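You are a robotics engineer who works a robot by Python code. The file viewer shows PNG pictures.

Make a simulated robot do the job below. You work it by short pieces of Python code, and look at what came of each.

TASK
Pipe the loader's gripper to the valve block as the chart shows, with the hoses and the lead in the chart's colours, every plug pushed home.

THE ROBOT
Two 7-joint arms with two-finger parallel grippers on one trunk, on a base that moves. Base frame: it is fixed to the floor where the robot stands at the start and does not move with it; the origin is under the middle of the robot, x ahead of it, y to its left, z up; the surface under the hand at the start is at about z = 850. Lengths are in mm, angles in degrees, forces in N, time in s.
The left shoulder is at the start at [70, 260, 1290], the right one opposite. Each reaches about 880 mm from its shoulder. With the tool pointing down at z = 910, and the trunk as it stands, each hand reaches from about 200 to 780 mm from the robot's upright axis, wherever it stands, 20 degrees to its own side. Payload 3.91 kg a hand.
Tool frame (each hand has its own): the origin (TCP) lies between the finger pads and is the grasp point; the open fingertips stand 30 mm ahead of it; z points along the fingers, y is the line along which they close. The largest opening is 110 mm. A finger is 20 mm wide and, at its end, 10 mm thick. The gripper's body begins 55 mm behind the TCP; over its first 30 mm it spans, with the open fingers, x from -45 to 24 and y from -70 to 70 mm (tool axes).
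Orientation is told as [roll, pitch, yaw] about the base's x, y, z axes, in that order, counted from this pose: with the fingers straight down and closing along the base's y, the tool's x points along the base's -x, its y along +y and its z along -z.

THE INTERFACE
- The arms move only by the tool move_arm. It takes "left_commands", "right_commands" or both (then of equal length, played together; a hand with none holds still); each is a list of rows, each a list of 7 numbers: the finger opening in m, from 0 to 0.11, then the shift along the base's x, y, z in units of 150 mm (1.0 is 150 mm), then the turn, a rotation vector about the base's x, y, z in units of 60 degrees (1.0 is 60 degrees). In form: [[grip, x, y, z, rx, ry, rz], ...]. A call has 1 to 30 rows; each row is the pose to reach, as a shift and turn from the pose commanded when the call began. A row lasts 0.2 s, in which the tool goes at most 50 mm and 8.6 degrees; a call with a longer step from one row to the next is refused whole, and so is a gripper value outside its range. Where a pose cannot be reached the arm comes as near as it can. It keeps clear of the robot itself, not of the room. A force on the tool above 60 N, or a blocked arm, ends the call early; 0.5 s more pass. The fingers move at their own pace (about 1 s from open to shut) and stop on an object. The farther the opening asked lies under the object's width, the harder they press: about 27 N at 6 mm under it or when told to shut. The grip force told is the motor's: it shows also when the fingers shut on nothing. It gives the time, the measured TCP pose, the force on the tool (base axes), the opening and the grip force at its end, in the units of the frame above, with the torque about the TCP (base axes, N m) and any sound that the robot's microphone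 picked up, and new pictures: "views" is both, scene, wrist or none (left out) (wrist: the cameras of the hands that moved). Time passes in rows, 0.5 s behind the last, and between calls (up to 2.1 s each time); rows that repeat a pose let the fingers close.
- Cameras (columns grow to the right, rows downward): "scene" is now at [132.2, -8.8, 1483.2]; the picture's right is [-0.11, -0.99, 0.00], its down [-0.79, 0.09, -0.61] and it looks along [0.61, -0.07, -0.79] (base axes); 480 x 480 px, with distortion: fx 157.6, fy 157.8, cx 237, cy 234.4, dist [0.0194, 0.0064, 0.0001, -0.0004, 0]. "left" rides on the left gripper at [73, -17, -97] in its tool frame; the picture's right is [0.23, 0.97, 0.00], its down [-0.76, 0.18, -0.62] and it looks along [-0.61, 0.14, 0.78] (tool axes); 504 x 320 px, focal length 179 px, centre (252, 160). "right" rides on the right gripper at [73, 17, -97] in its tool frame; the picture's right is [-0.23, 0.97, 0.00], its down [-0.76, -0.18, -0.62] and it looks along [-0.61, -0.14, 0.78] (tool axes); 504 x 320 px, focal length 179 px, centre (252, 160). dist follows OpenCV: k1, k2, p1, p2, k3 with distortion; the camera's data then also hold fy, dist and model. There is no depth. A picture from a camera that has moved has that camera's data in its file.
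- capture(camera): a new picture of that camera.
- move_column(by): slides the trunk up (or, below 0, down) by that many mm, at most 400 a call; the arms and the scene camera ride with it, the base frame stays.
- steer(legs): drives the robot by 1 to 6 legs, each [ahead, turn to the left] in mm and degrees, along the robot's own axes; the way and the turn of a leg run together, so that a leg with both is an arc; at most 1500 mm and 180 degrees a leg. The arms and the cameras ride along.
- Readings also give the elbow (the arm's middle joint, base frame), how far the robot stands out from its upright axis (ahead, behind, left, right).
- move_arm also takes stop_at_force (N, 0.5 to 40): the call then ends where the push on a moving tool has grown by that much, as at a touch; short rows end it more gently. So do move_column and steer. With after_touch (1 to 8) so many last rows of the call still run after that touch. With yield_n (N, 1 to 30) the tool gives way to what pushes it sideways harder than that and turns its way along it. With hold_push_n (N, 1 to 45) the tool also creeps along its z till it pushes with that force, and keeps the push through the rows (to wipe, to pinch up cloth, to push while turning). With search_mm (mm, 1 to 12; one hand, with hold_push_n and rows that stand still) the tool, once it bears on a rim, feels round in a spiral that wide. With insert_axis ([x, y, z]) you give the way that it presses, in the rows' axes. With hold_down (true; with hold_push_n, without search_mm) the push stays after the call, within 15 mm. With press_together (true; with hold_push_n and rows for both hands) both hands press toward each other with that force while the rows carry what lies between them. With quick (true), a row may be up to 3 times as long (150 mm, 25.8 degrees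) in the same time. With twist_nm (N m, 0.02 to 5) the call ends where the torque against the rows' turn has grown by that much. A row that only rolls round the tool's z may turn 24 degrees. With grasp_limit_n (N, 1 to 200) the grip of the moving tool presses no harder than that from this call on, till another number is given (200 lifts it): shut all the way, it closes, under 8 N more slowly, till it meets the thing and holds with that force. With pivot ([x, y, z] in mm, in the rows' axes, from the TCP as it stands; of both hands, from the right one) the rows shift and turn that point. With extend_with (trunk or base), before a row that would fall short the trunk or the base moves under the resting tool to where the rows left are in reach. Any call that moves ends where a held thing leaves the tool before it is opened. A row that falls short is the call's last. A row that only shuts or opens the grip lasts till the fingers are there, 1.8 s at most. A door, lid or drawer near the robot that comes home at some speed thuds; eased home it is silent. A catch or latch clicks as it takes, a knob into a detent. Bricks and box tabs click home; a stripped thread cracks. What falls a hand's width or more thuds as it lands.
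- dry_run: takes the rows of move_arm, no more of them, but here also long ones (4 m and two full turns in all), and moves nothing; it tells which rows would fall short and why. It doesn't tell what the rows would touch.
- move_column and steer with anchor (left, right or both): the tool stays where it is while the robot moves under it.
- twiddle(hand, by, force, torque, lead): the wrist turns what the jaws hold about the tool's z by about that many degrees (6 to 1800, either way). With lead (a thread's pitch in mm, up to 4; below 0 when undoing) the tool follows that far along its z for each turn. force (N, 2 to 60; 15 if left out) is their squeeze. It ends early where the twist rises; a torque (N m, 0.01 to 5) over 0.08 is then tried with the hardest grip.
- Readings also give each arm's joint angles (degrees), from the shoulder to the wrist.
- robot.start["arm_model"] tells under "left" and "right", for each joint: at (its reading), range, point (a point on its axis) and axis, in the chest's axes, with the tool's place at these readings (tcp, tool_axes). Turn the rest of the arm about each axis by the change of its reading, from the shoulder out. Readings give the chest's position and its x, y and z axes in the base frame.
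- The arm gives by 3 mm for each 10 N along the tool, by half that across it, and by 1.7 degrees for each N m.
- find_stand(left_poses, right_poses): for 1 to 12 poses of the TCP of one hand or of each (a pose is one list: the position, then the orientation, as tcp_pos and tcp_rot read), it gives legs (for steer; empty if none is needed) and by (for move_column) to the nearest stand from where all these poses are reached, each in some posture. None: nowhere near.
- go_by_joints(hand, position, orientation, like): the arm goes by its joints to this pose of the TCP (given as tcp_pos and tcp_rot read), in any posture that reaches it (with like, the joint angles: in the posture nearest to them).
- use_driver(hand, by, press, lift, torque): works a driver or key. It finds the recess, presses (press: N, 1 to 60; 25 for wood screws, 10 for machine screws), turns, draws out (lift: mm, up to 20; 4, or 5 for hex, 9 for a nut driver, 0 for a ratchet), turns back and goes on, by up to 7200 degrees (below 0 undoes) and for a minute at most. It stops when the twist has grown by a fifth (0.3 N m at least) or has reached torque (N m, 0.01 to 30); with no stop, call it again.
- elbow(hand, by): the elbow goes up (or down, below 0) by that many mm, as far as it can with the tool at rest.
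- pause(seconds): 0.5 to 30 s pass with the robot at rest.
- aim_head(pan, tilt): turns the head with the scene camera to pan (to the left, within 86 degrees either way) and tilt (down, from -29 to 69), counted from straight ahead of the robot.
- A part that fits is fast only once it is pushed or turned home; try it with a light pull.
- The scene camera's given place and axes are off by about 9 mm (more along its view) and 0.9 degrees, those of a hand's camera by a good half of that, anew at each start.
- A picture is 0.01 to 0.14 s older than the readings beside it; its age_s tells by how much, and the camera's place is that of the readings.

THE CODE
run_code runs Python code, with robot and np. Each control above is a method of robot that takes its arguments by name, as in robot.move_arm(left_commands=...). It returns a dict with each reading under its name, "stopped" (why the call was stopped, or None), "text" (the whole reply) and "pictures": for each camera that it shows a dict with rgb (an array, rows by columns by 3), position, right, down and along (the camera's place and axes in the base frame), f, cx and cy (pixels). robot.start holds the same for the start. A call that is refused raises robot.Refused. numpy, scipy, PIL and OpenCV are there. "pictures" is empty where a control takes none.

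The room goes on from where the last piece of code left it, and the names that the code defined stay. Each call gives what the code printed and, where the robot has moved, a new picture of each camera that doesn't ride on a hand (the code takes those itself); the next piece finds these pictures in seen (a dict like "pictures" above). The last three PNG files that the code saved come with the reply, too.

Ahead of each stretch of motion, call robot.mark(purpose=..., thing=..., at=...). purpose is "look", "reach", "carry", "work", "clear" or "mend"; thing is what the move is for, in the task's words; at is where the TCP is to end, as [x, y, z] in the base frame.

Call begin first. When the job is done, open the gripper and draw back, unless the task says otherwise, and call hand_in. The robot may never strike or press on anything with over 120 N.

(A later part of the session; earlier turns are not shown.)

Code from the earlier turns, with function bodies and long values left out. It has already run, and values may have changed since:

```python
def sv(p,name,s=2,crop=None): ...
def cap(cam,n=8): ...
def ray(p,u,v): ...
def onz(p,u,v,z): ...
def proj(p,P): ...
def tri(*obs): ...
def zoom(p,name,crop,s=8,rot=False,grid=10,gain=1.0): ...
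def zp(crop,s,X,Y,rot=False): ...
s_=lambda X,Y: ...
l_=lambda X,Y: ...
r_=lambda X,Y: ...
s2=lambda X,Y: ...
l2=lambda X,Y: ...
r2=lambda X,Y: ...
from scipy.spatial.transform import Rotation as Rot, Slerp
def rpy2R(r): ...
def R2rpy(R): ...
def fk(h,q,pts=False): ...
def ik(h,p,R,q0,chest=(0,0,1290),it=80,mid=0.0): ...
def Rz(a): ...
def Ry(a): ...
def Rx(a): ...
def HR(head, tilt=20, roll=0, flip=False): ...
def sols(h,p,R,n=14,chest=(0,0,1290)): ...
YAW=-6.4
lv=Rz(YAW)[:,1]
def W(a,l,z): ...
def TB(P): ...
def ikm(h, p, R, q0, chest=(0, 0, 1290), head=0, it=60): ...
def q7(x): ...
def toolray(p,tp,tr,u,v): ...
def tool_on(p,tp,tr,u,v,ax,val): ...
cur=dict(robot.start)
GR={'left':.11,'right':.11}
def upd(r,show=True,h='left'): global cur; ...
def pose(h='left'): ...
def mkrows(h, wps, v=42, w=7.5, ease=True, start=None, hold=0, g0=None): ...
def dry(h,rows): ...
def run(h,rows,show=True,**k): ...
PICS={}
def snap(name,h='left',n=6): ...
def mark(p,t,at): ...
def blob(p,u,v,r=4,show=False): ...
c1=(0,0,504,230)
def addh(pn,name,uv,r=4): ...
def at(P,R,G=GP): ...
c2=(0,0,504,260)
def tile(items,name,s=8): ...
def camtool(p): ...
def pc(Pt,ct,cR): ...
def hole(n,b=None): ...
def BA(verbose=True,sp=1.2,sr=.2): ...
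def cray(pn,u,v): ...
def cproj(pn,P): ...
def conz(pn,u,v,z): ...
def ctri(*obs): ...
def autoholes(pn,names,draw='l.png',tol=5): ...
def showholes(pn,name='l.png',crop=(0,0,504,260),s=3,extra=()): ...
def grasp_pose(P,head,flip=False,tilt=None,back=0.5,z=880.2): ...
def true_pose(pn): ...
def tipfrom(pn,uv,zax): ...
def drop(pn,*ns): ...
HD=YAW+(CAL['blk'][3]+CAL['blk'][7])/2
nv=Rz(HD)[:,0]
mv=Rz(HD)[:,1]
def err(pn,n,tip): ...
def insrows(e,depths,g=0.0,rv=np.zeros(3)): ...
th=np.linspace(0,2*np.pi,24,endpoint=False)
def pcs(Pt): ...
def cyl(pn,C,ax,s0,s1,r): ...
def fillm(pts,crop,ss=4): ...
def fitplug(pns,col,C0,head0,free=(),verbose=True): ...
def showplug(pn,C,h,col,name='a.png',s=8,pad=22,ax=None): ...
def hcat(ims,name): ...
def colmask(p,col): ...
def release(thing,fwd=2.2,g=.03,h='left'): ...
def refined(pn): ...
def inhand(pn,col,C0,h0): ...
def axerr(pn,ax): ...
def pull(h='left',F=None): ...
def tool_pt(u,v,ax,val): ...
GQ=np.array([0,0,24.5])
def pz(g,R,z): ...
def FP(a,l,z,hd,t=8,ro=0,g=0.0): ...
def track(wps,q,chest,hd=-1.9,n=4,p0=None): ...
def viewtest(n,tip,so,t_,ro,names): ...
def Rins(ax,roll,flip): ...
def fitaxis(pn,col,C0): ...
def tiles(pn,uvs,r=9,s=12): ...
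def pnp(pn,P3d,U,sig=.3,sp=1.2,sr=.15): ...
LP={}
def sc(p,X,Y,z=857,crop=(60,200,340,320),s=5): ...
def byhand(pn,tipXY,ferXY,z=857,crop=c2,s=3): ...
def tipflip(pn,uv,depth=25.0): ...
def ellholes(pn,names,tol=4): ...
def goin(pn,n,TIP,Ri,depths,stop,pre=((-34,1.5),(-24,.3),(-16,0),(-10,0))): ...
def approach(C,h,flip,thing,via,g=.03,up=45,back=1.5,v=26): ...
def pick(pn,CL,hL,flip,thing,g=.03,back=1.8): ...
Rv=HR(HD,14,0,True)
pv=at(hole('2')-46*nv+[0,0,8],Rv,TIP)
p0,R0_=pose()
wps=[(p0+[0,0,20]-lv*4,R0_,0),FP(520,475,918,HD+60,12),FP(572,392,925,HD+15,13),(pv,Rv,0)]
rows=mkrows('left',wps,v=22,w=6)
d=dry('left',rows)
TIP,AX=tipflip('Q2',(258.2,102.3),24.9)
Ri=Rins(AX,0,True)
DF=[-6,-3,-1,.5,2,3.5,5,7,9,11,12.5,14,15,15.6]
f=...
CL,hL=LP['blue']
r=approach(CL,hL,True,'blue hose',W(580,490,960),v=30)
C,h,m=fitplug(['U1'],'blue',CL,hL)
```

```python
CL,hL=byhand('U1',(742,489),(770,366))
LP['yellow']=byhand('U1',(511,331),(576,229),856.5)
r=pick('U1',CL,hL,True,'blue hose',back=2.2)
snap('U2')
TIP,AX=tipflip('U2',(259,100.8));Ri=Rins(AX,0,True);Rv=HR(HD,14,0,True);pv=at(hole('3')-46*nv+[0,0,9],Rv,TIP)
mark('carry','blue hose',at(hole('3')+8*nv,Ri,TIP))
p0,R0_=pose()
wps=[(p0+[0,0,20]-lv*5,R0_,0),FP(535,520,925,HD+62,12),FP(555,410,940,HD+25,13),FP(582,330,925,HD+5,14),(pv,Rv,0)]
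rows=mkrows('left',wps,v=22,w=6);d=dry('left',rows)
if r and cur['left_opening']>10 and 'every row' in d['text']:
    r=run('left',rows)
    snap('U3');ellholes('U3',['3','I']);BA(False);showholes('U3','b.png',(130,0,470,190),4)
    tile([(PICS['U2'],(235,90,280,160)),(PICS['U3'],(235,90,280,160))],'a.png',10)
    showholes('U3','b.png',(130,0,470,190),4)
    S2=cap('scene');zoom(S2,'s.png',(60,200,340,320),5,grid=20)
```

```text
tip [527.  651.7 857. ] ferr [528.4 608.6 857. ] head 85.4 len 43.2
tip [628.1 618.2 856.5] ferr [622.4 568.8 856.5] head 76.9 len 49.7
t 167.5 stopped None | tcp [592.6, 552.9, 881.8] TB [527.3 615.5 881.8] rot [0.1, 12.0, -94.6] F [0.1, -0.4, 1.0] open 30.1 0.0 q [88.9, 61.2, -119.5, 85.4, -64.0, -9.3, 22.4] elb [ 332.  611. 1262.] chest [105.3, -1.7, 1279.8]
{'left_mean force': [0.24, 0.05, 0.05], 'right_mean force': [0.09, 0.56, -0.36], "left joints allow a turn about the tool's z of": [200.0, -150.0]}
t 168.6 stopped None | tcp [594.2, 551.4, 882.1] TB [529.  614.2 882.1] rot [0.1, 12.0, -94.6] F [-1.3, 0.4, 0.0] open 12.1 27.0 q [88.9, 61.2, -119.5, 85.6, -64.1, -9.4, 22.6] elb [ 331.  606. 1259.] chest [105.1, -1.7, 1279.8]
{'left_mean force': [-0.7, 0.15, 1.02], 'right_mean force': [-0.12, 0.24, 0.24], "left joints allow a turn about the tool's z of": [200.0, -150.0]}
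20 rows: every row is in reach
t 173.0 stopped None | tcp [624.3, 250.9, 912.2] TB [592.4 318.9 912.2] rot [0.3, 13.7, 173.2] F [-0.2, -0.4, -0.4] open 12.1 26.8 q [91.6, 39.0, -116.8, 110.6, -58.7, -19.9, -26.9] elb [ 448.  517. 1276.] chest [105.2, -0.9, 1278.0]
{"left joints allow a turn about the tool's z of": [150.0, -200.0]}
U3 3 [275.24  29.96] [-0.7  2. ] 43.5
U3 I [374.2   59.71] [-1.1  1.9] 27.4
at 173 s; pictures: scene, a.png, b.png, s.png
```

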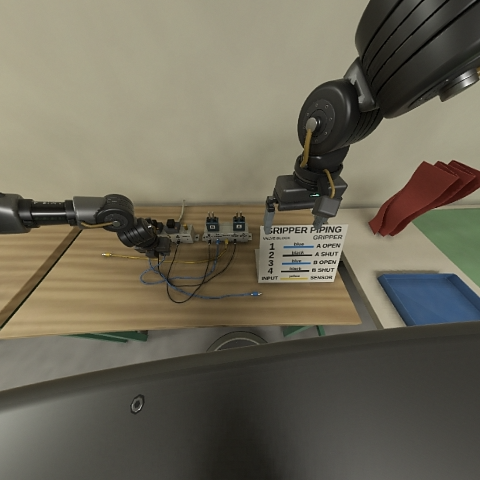

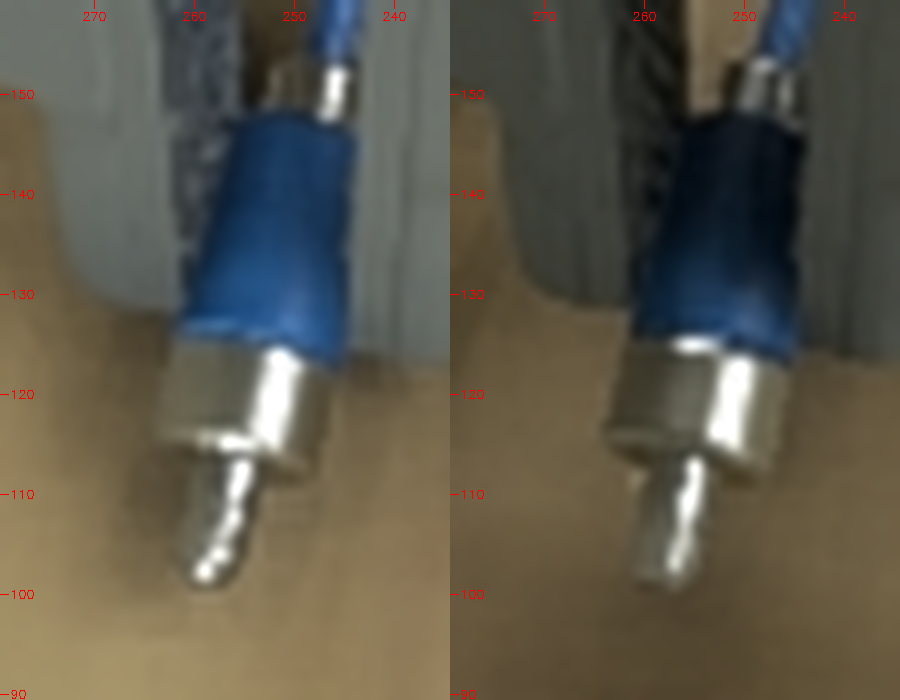

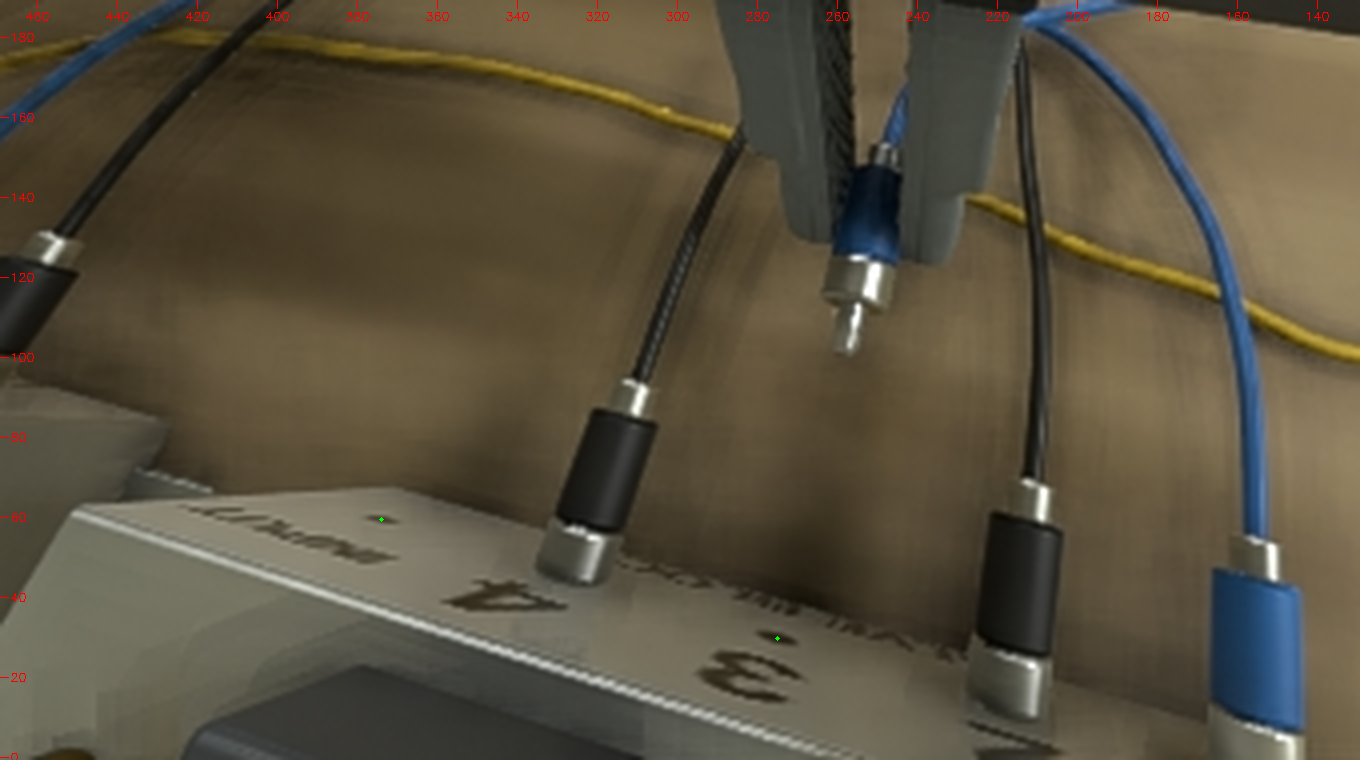

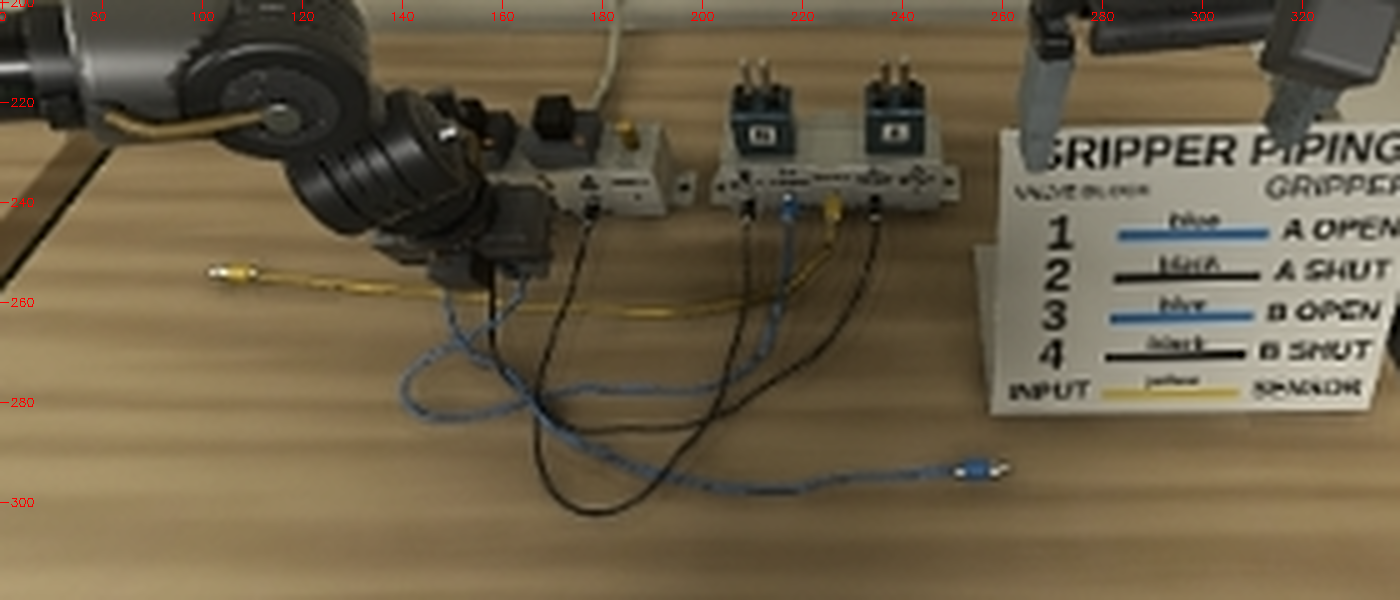

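```python
TIP,AX=tipflip('U2',(258.4,101.2),25.0);print(TIP);TIP[1]=.1
print('err',err('U3','3',TIP).round(2),'corr',TB(true_pose('U3')[0]-PICS['U3']['tp']).round(2))
Ri=Rins(AX,0,True)
mark('work','blue hose',at(hole('3')+8*nv,Ri,TIP))
r=goin('U3','3',TIP,Ri,DF,18,pre=((-37,4.5),(-26,1.2),(-17,0),(-10,0)))
snap('U4');print('by readings',err('U4','3',TIP).round(2), 'F',TB(np.array(r['left_wrist_force'])).round(1))
if r.get('heard')=='snap': f=pull()
S2=cap('scene');zoom(S2,'s.png',(60,200,340,320),5,grid=20)
CL=sc(S2,973,469);print(TB(CL))
ch=np.array(cur['chest position'])
for l_ in(-60,-90):
    p,R=grasp_pose(W(430,l_,857),YAW-88);q,e,m,P=ikm('left',p,R,[80,0,-112,110,-50,-20,90],ch,-1.9);print(round(e,1),round(m),q.round(),TB(P[3]).round(),TB(P[4]).round(),TB(P[5]).round())
print('right tcp',TB(np.array(cur['right_tcp_pos'])))
```

```text
[29.67993164 -0.43179038 31.86647401]
err [47.11 -0.27 -7.03] corr [ 1.01 -0.22  0.03]
t 177.9 stopped None | tcp [681.0, 243.8, 906.0] TB [649.6 318.2 906. ] rot [0.0, 11.5, 172.3] F [-16.0, -1.7, 3.7] open 12.1 27.1 q [90.6, 33.4, -115.5, 94.4, -58.2, -10.7, -36.1] elb [ 470.  485. 1270.] chest [102.5, -1.2, 1279.1]
{"left joints allow a turn about the tool's z of": [140.0, -220.0], 'heard': 'snap'}
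by readings [-8.06 -0.1   0.6 ] F [-15.7  -3.5   3.7]
pull -10.3 force 2.5 None None 12.1
[429.90059155 -54.29236345 857.        ]
0.0 11 [  84.  -12. -114.  107.  -58.  -17.  112.] [ 523.  198. 1226.] [ 450.   -7. 1140.] [ 428.  -15. 1066.]
0.0 7 [  83.  -16. -114.  101.  -59.  -15.  112.] [ 516.  171. 1225.] [ 447.  -36. 1141.] [ 428.  -45. 1066.]
right tcp [ 471.92859407 -115.61514648 1211.        ]
at 179 s; pictures: scene, s.png
```

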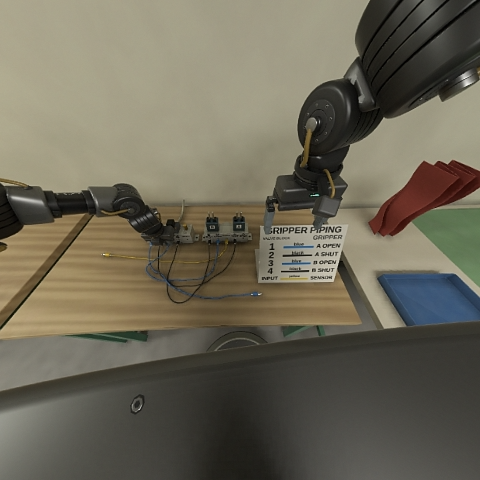

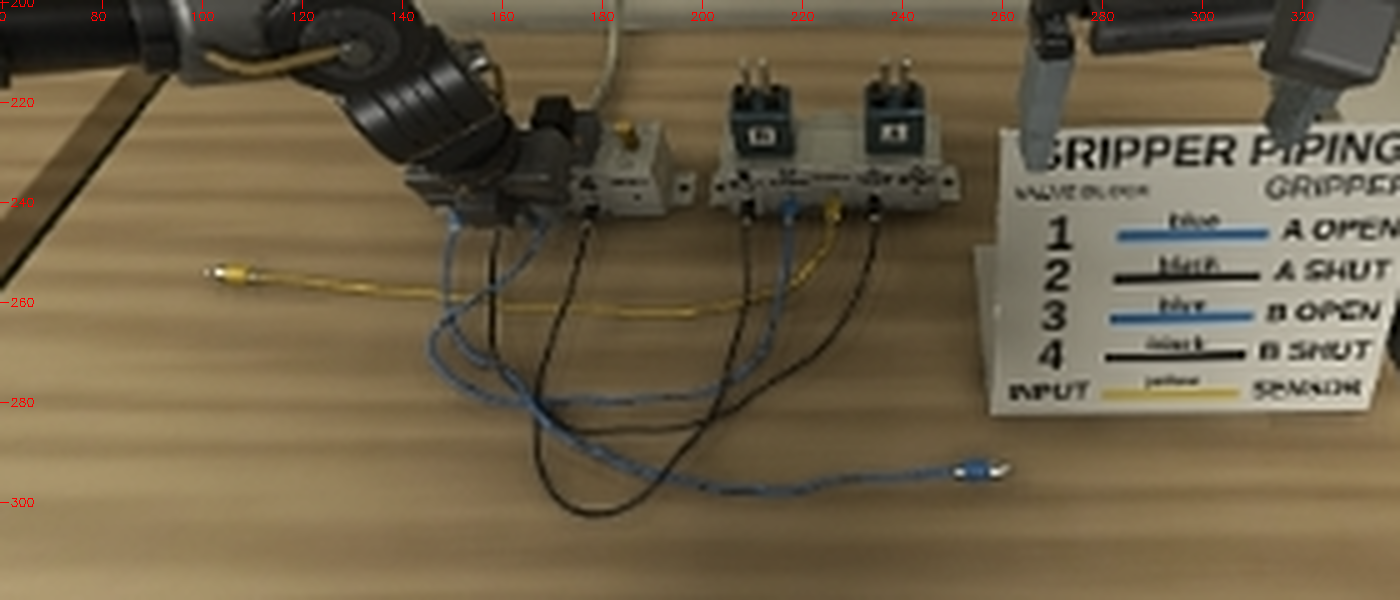

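```python
release('blue hose',fwd=f*.35,g=.026)
hL=YAW-87
p0,R0_=pose();pg,Rg=grasp_pose(CL,hL,False,back=1.5,z=880.8)
Rm=Slerp([0,1],Rot.from_matrix([R0_,Rg]))
rowsL=mkrows('left',[(p0-nv*8+R0_@[0,0,-24],R0_,.026),(W(560,230,975),Rm(.4).as_matrix(),.028),(W(450,40,965),Rm(.9).as_matrix(),.028),(pg+[0,0,48]+lv*8,Rg,.028)],v=32,w=7.5)
pr,Rr=pose('right');rowsR=mkrows('right',[(W(450,-270,1220),Rr,.11)],v=22);rowsR+=[rowsR[-1]]*(len(rowsL)-len(rowsR))
d=robot.dry_run(left_commands=rowsL,right_commands=rowsR);print(len(rowsL),d['text'])
if 'every row' in d['text'] and 'short' not in d['text']:
    mark('reach','second blue hose',pg)
    r=upd(robot.move_arm(left_commands=rowsL,right_commands=rowsR));GR['left']=.028;print(r['right_tcp_pos'])
    snap('X1');showholes('X1',extra=[cproj('X1',CL)])
```

```text
18 right hand would fall short: row 8, 9, 10, 11, 12, 13, 14, 15, 16, 17, 18 (row 8: joint 4, 7 at its end (1 is at the shoulder); short by 9.0 mm and 0.0 degrees; another posture of the arm reaches the last pose; with extend_with the robot looks for a place from which the rows are in reach)
at 180 s; pictures: scene
```

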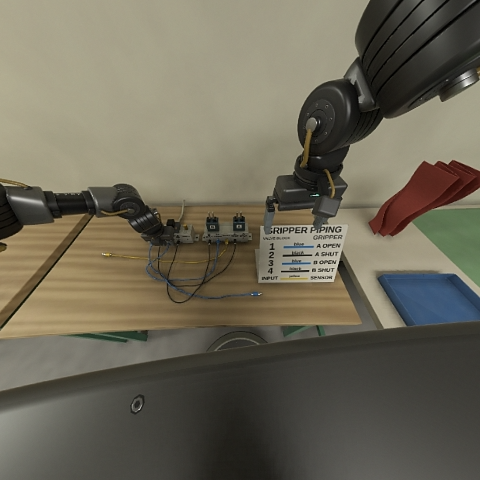

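```python
ok=False
for tgt,yw in[((520,-255,1215),0),((530,-260,1220),15),((560,-260,1220),0),((560,-260,1220),-15)]:
    rowsR=mkrows('right',[(W(*tgt),Rz(yw)@Rr,.11)],v=22);rowsR+=[rowsR[-1]]*(len(rowsL)-len(rowsR))
    d=robot.dry_run(left_commands=rowsL,right_commands=rowsR);print(tgt,yw,d['text'][:200])
    if 'short' not in d['text']: ok=True;break
if ok:
    mark('reach','second blue hose',pg)
    r=upd(robot.move_arm(left_commands=rowsL,right_commands=rowsR));GR['left']=.028;print(TB(np.array(r['right_tcp_pos'])))
    snap('X1');showholes('X1',extra=[cproj('X1',CL)])
```

```text
(520, -255, 1215) 0 right hand would fall short: row 5, 6, 7, 8, 9, 10, 11, 12, 13, 14, 15, 16, 17, 18 (row 5: joint 5, 7 at its end (1 is at the shoulder); short by 5.0 mm and 0.0 degrees; another posture of the arm rea
(530, -260, 1220) 15 right hand would fall short: row 4, 5, 6, 7, 8, 9, 10, 11, 12, 13, 14, 15, 16, 17, 18 (row 4: joint 5, 7 at its end (1 is at the shoulder); short by 8.0 mm and 1.0 degrees; another posture of the arm 
(560, -260, 1220) 0 right hand would fall short: row 5, 6, 7, 8, 9, 10, 11, 12, 13, 14, 15, 16, 17, 18 (row 5: joint 7 at its end (1 is at the shoulder); short by 19.0 mm and 0.0 degrees; another posture of the arm reach
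(560, -260, 1220) -15 right hand would fall short: row 7, 8, 9, 10, 11, 12, 13, 14, 15, 16, 17, 18 (row 7: joint 3, 7 at its end (1 is at the shoulder); short by 6.0 mm and 0.0 degrees; the last pose is in reach with the t
at 180 s; pictures: scene
```

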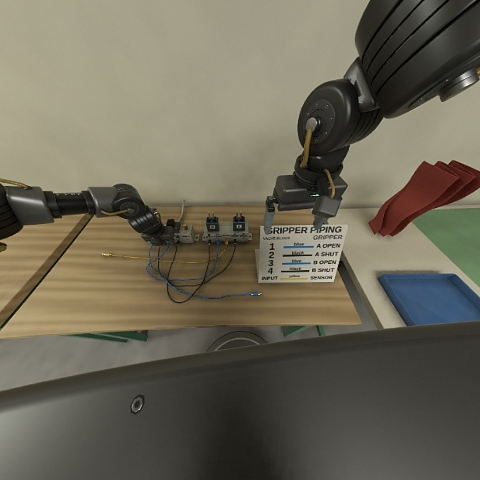

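```python
qr=np.array(cur['right_joint angles']);ch=np.array(cur['chest position']);Rb=Rz(-1.9)
def fkw(q):
    T,RT=fk('right',q);return Rb@T+ch,Rb@RT
T0,RT0=fkw(qr);print(TB(T0),qr)
cands=[]
for dq in([0,25,0,0,0,0,0],[0,30,0,0,0,0,0],[0,20,0,-10,0,0,0],[5,30,0,0,0,0,0],[0,30,-8,0,0,0,0]):
    T,RT=fkw(qr+dq);print(dq,TB(T).round(),R2rpy(RT).round());cands.append(dq)
dq=np.array([0,30,0,0,0,0,0])
wr=[]
for s in(.33,.66,1):
    T,RT=fkw(qr+dq*s);wr.append((pr+T-T0,RT@RT0.T@Rr,.11))
rowsR=mkrows('right',wr,v=22,w=5);rowsR+=[rowsR[-1]]*(len(rowsL)-len(rowsR))
d=robot.dry_run(left_commands=rowsL,right_commands=rowsR);print(d['text'][:300])
```

```text
[ 471.04716943 -115.84747214 1212.64708428] [ 134.2   26.1  -99.7  135.3  -67.1   34.6 -156.9]
[0, 25, 0, 0, 0, 0, 0] [ 499. -190. 1234.] [ 17.   3. -20.]
[0, 30, 0, 0, 0, 0, 0] [ 501. -207. 1235.] [ 21.   4. -23.]
[0, 20, 0, -10, 0, 0, 0] [ 540. -164. 1265.] [ 20.   2. -24.]
[5, 30, 0, 0, 0, 0, 0] [ 504. -206. 1262.] [ 22.  -1. -23.]
[0, 30, -8, 0, 0, 0, 0] [ 496. -227. 1199.] [ 15.   9. -27.]
every row is in reach
at 180 s; pictures: scene
```

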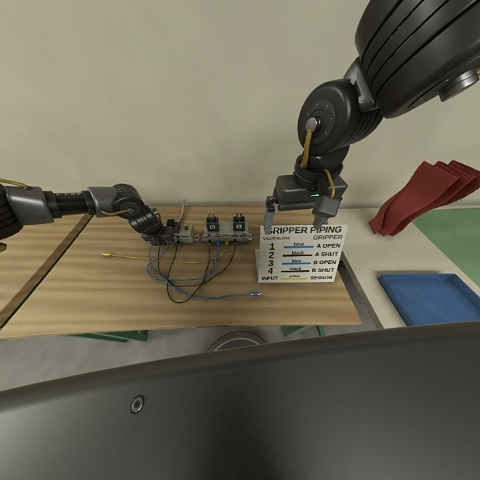

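```python
mark('reach','second blue hose',pg)
r=upd(robot.move_arm(left_commands=rowsL,right_commands=rowsR));GR['left']=.028;print(TB(np.array(r['right_tcp_pos'])))
snap('X1');showholes('X1',extra=[cproj('X1',CL)])
```

```text
t 184.0 stopped None | tcp [421.2, -90.2, 929.1] TB [428.6 -42.7 929.1] rot [-0.2, -11.8, -93.4] F [-0.8, -0.2, 0.4] open 28.2 0.1 q [86.0, -8.5, -105.3, 113.3, -67.2, -15.0, 117.6] elb [ 527.  220. 1241.] chest [105.5, -2.0, 1276.0]
{"left joints allow a turn about the tool's z of": [290.0, -50.0], "right joints allow a turn about the tool's z of": [330.0, -10.0]}
[ 502.01734239 -207.13152329 1234.8       ]
at 184 s; pictures: scene, l.png
```

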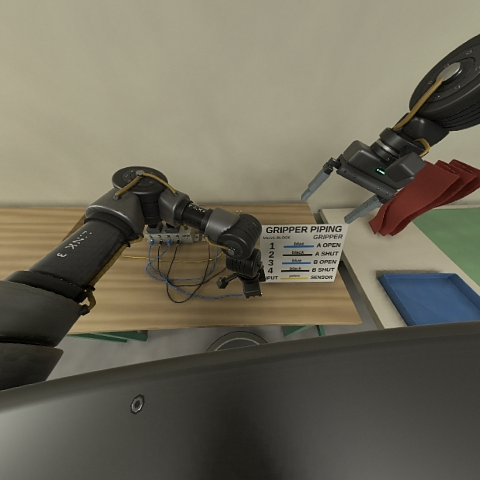

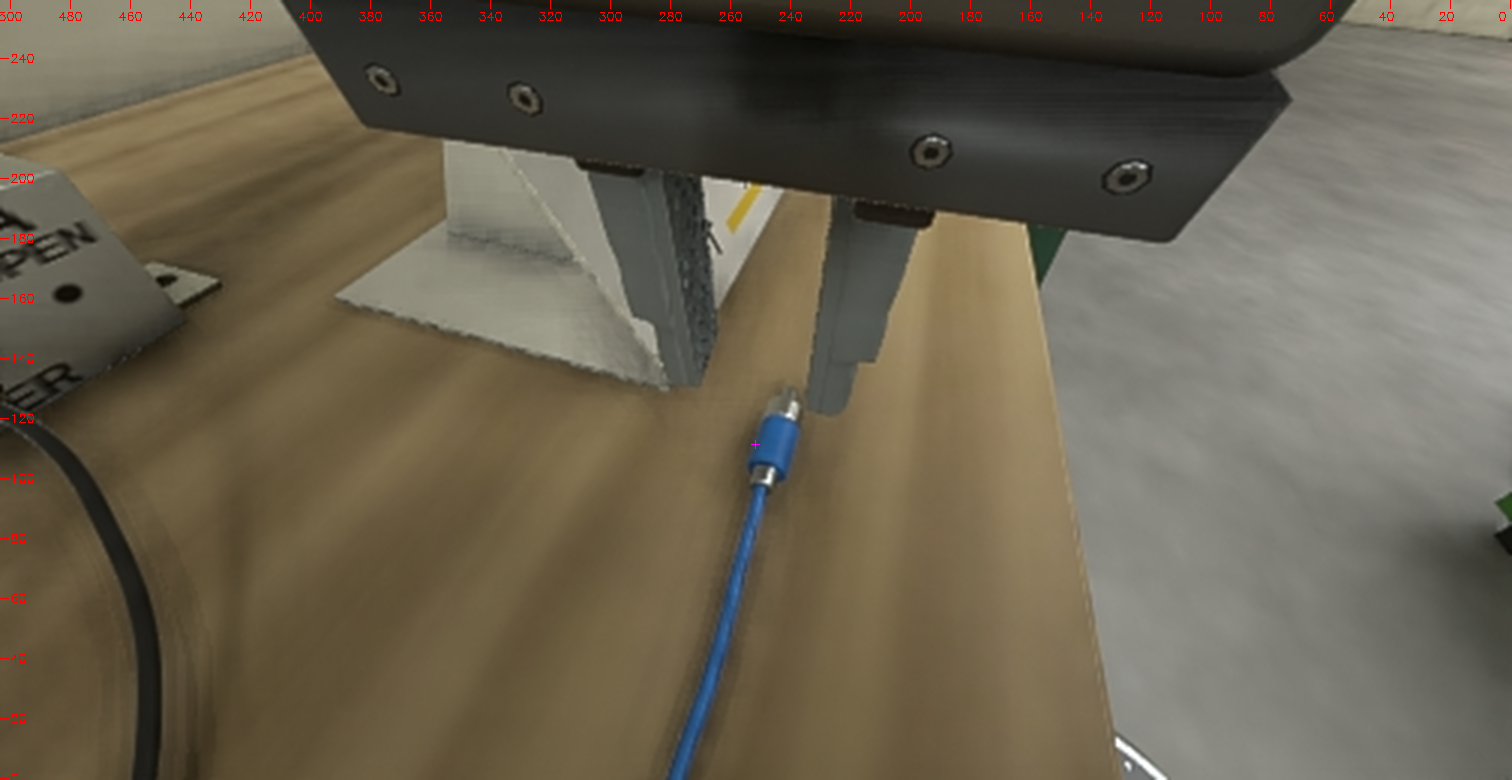

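```python
autoholes('X1',['g5']);BA(False)
print('chart corner',TB(conz('X1',*zp(c2,3,668,388,True),851)).round(1),TB(conz('X1',*zp(c2,3,336,295,True),852)).round(1))
CL,hL=byhand('X1',(791,393),(761,484))
CL,h,m=fitplug(['X1'],'blue',CL,hL);hL=(h+hL)/2
r=pick('X1',CL,hL,False,'second blue hose',g=.028,back=1.5)
snap('X2')
TIP=np.array([-28.0,0,31.6]);AX=np.array([-np.cos(np.radians(12)),0,np.sin(np.radians(12))])
Ri=Rins(AX,17,False);pre=at(hole('g5')-15*nv,Ri,TIP)
def NP(a,l,z,hd,ro): R=HR(hd,12,ro);return (at(W(a,l,z),R,GQ),R,0.0)
p0,R0_=true_pose('X2')
wps=[(p0+[0,0,18]+lv*10,R0_,0),NP(445,0,895,HD-68,4),NP(510,10,905,HD-40,12),NP(580,-12,895,HD-15,16),(pre,Ri,0)]
rows=mkrows('left',wps,v=20,w=5.5);d=dry('left',rows)
HP=np.array([(x,y,z) for x in(-45,24) for y in(-53,53) for z in(-55,-85,-120)]+[(x,y,z) for x in(-10,10) for y in(-21,21) for z in(30,0)]+[(x,y,z) for x in(60,105) for y in(-40,5) for z in(-85,-135)]+[(55*np.cos(t),55*np.sin(t),z) for t in th[::3] for z in(-150,-200,-250)]+[(-28,0,32)])
def chartclear(rows):
    p0,Rr=pose();out=[]
    for w in rows:
        R=Rot.from_rotvec(np.radians(np.array(w[4:])*60)).as_matrix()@Rr;P=np.array([TB(p0+np.array(w[1:4])*150+R@q) for q in HP])
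        front=466+np.clip(P[:,2]-850,0,235)*95/235
        dd=np.max([front-P[:,0],P[:,1]+70,P[:,2]-1090,P[:,0]-632],0);out.append(int(dd.min()))
    return out
print(chartclear(rows))
tile([(PICS['G4'],(225,110,275,180)),(PICS['X2'],(225,110,275,180))],'a.png',10)
```

```text
X1 g5 pred [483.4 159.6] seen [480.78 161.5 ] area 38.1 r 6
chart corner [470.1 -70.7 851. ] [629.7 -73.2 852. ]
tip [423.5 -78.2 857. ] ferr [424.  -38.7 857. ] head -97.1 len 39.6
blue [423.5 -52.4 856.8] head -97.2 {'L': 19.5, 'r': 6.6, 'tip': 26.8, 'z': 856.8} cost 0.025
t 185.9 stopped None | tcp [415.8, -90.2, 881.6] TB [423.3 -43.3 881.6] rot [-0.2, -12.1, -97.1] F [-0.4, 1.3, 2.9] open 27.9 0.0 q [80.2, -8.8, -109.5, 108.5, -63.9, -18.9, 108.4] elb [ 520.  218. 1204.] chest [105.1, -1.7, 1276.1]
{'left_mean force': [-0.48, 0.35, 2.96], 'right_mean force': [0.55, 0.09, -0.01], "left joints allow a turn about the tool's z of": [290.0, -70.0]}
t 186.9 stopped None | tcp [416.9, -91.8, 880.8] TB [424.5 -44.8 880.8] rot [0.1, -12.3, -97.5] F [1.8, -0.5, 3.7] open 11.9 26.7 q [80.2, -8.8, -109.5, 108.5, -63.8, -19.0, 107.9] elb [ 523.  221. 1206.] chest [105.5, -1.8, 1276.0]
{"left joints allow a turn about the tool's z of": [290.0, -70.0]}
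20 rows: every row is in reach
[26, 29, 30, 38, 36, 42, 46, 49, 52, 45, 35, 37, 35, 31, 27, 24, 23, 23, 22, 21]
at 187 s; pictures: scene, t.png, a.png
```

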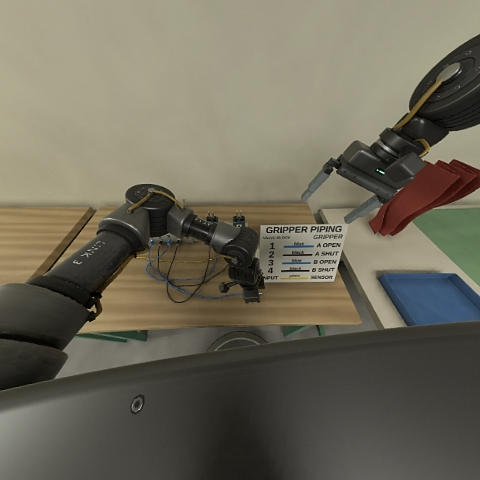

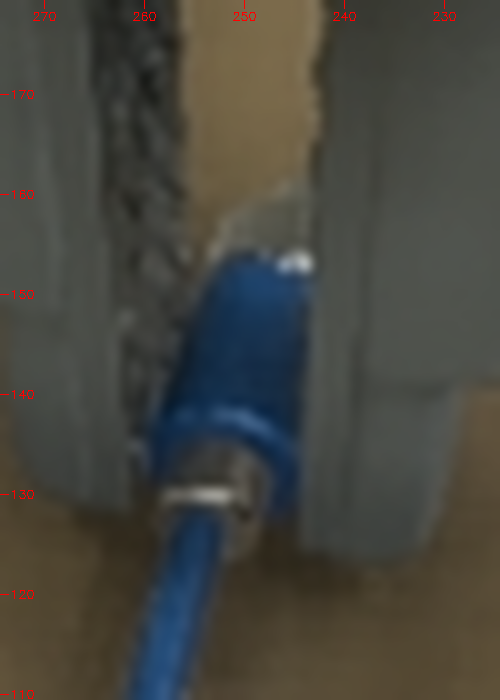

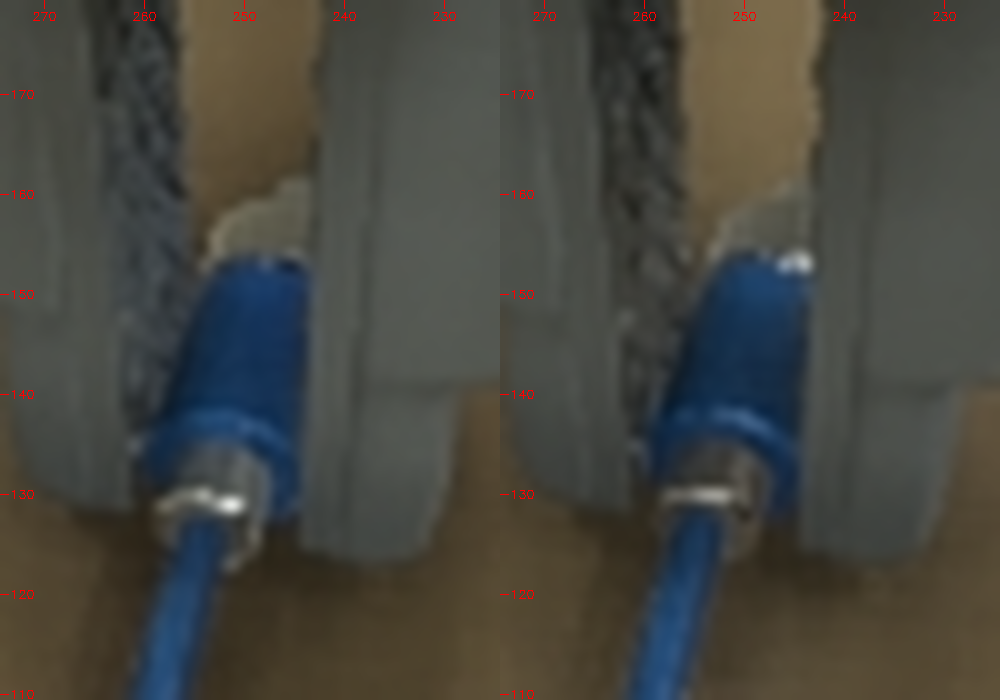

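```python
mark('carry','second blue hose',at(hole('g5')+8*nv,Ri,TIP))
r=run('left',mkrows('left',wps[:3],v=20,w=5.5))
if not r['stopped']:
    r=run('left',mkrows('left',wps[3:],v=8,w=3,ease=False),stop_at_force=6)
snap('X3');showholes('X3',extra=[cproj('X3',hole('g5')),cproj('X3',hole('I'))])
tile([(PICS['X2'],(225,110,275,180)),(PICS['X3'],(225,110,275,180))],'a.png',10)
showholes('X3',extra=[cproj('X3',hole('g5')),cproj('X3',hole('I'))])
S2=cap('scene');zoom(S2,'s.png',(60,200,340,320),5,grid=20)
```

```text
t 190.0 stopped None | tcp [509.9, -37.4, 929.2] TB [510.9  19.7 929.2] rot [-12.5, -11.8, -44.6] F [0.3, -0.2, 0.0] open 11.9 27.3 q [82.4, 7.9, -101.1, 109.1, -63.6, -13.8, 143.4] elb [ 526.  324. 1224.] chest [106.6, -1.5, 1280.3]
{"left joints allow a turn about the tool's z of": [330.0, -30.0]}
t 195.3 stopped None | tcp [617.1, -83.1, 904.3] TB [622.5 -13.8 904.3] rot [-17.3, -11.2, -3.7] F [0.0, -0.4, -1.1] open 11.9 26.7 q [78.2, 2.5, -97.6, 85.8, -61.2, -18.6, 164.6] elb [ 524.  291. 1197.] chest [105.1, -2.0, 1277.2]
{"left joints allow a turn about the tool's z of": [360.0, -20.0]}
at 195 s; pictures: scene, a.png, l.png, s.png
```

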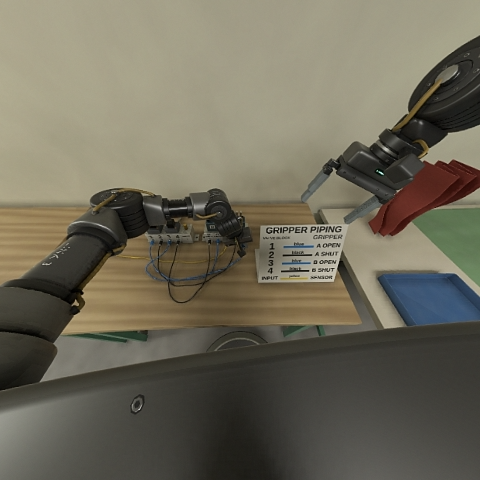

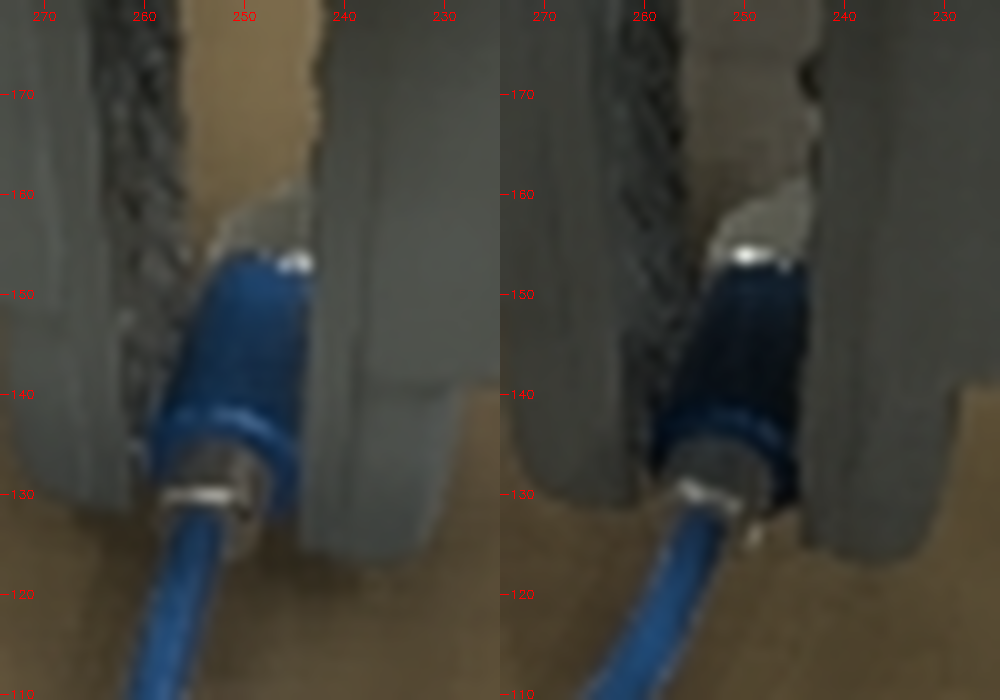

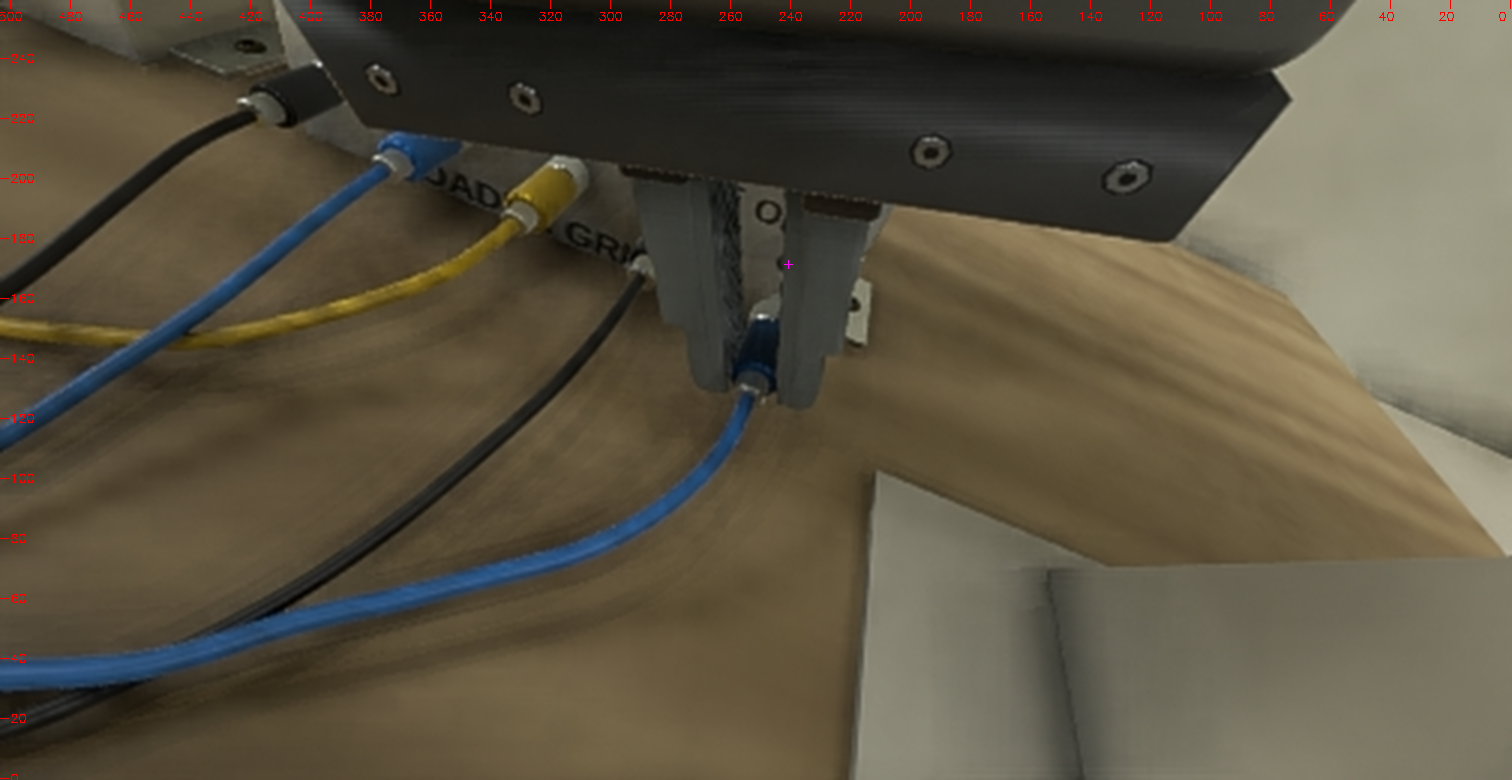

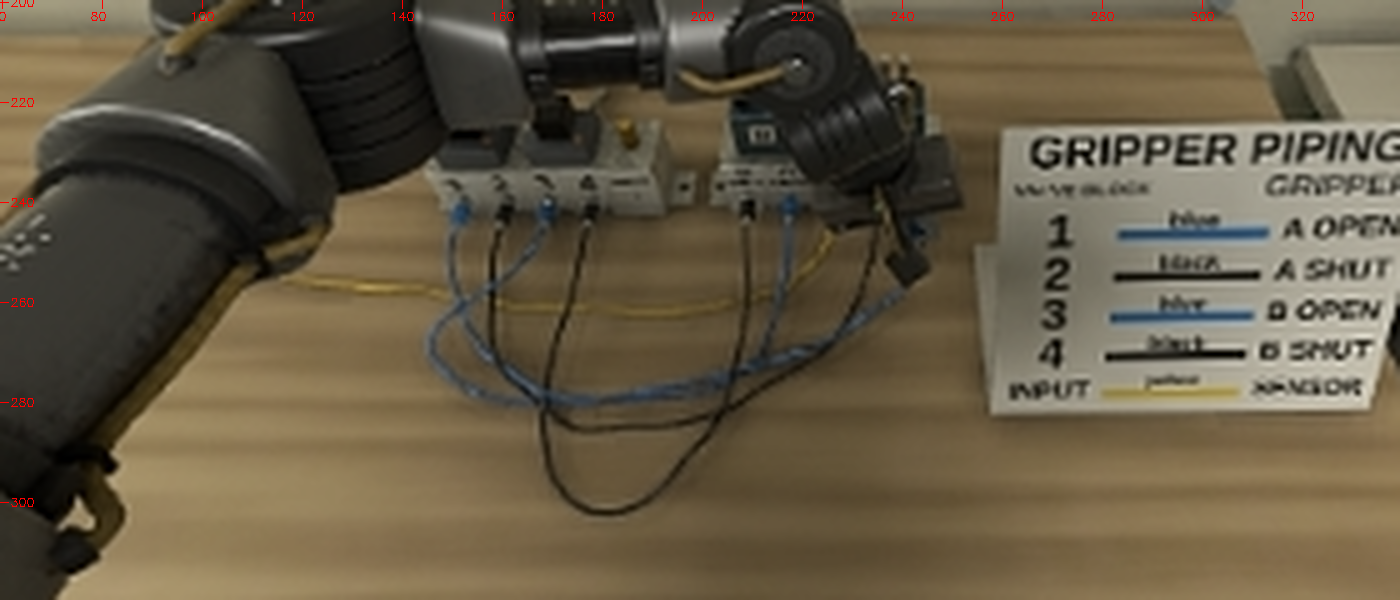

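```python
print('K1 g4 centre',cproj('K1',hole('g4')).round(2),'N4',cproj('N4',hole('4')).round(2),'X3 pred',cproj('X3',hole('g5')).round(2))
tile([(PICS['K1'],(236,162,254,180)),(PICS['N4'],(236,162,254,180)),(PICS['X3'],(236,162,254,180))],'a.png',25)
foot=ctri(('K1',*zp(c2,3,1004,514,True)),('M1',*zp(c2,3,345,414,True)),('V1',*zp(c1,3,1103,357,True)),('J1',*zp(c2,3,1249,600,True)),('I3',*zp(c2,3,1197,616,True)));print(TB(foot[0]),foot[1])
print(cproj('X3',foot[0]),zp(c2,3,877,471,True))
Cy_=hole('g3')-18.5*nv
for pn in('J1','X3'):
    d,_=fitaxis(pn,'yellow',Cy_);print(pn,d,cproj(pn,Cy_+nv*d[0]+mv*d[1]).round(2),cproj(pn,Cy_).round(2))
print(err('X3','g5',TIP).round(2))
```

```text
K1 g4 centre [242.89 170.32] N4 [241.7  169.63] X3 pred [240.83 171.48]
[628.77893562 -70.79613074 852.27863025] [array([ 0.4, -0.4]), array([ 0.5, -0.1]), array([0.2, 0.2]), array([-0.1, -0.1]), array([ 0.1, -0.3])]
[211.47149866 101.98230006] (211.16666666666669, 102.5)
J1 [-0.33  0.13] [204.77 144.38] [204.63 144.58]
X3 [-1.15 -0.07] [323.19 192.82] [322.6  193.46]
[17.01  1.11  1.3 ]
at 195 s; pictures: t.png, a.png
```

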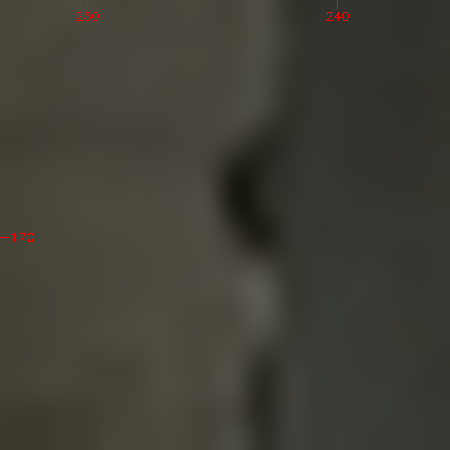

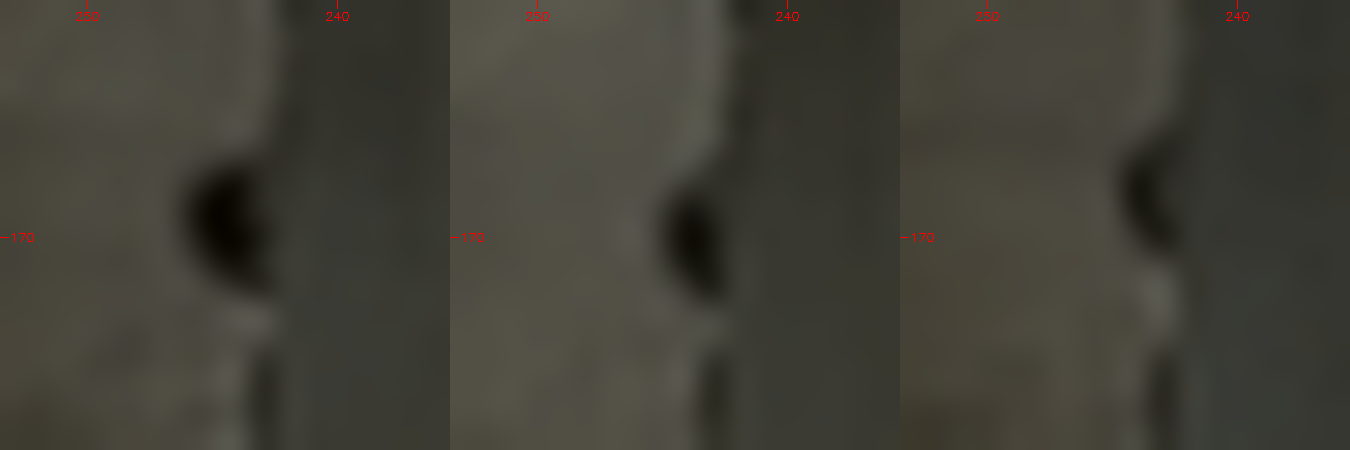

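```python
pnp('X3',[hole('g5'),foot[0],Cy_+nv*(-.33)+mv*.13],[(241.35,171.35),(211.17,102.5),(323.19,192.82)])
TIP=np.array([-28.3,.35,31.6]);e=err('X3','g5',TIP);print(e.round(2),axerr('X3',AX).round(2))
mark('work','second blue hose',at(hole('g5')+8*nv,Ri,TIP))
r=run('left',insrows(e,[-12,-7,-3,-1,1,3,5,7,9,11,12.5,14,15,15.6]),stop_at_force=20)
snap('X4');print('by readings',err('X4','g5',TIP).round(2),'F',TB(np.array(r['left_wrist_force'])).round(1))
if r.get('heard')=='snap': f=pull()
showholes('X4')
S2=cap('scene');zoom(S2,'s.png',(60,200,340,320),5,grid=20)
```

```text
pnp [-0.16 -0.11  0.28] [ 0.14 -0.03 -0.16] [-0.3  0.1  0.4 -0.3 -0.1  0.2]
[16.89  0.91  1.07] [-0.03 -0.26  0.22]
t 198.5 stopped None | tcp [642.2, -84.7, 907.1] TB [647.6 -12.6 907.1] rot [-17.1, -10.4, -4.1] F [-15.6, 6.1, 0.4] open 11.9 27.4 q [79.2, 1.0, -98.2, 78.0, -59.9, -13.4, 159.4] elb [ 528.  280. 1205.] chest [102.9, -0.9, 1277.4]
{"left joints allow a turn about the tool's z of": [360.0, -30.0], 'heard': 'snap'}
by readings [-8.   -0.64 -0.96] F [-16.2   4.3   0.4]
pull -10.6 force 4.9 None None 11.9
at 200 s; pictures: scene, l.png, s.png
```

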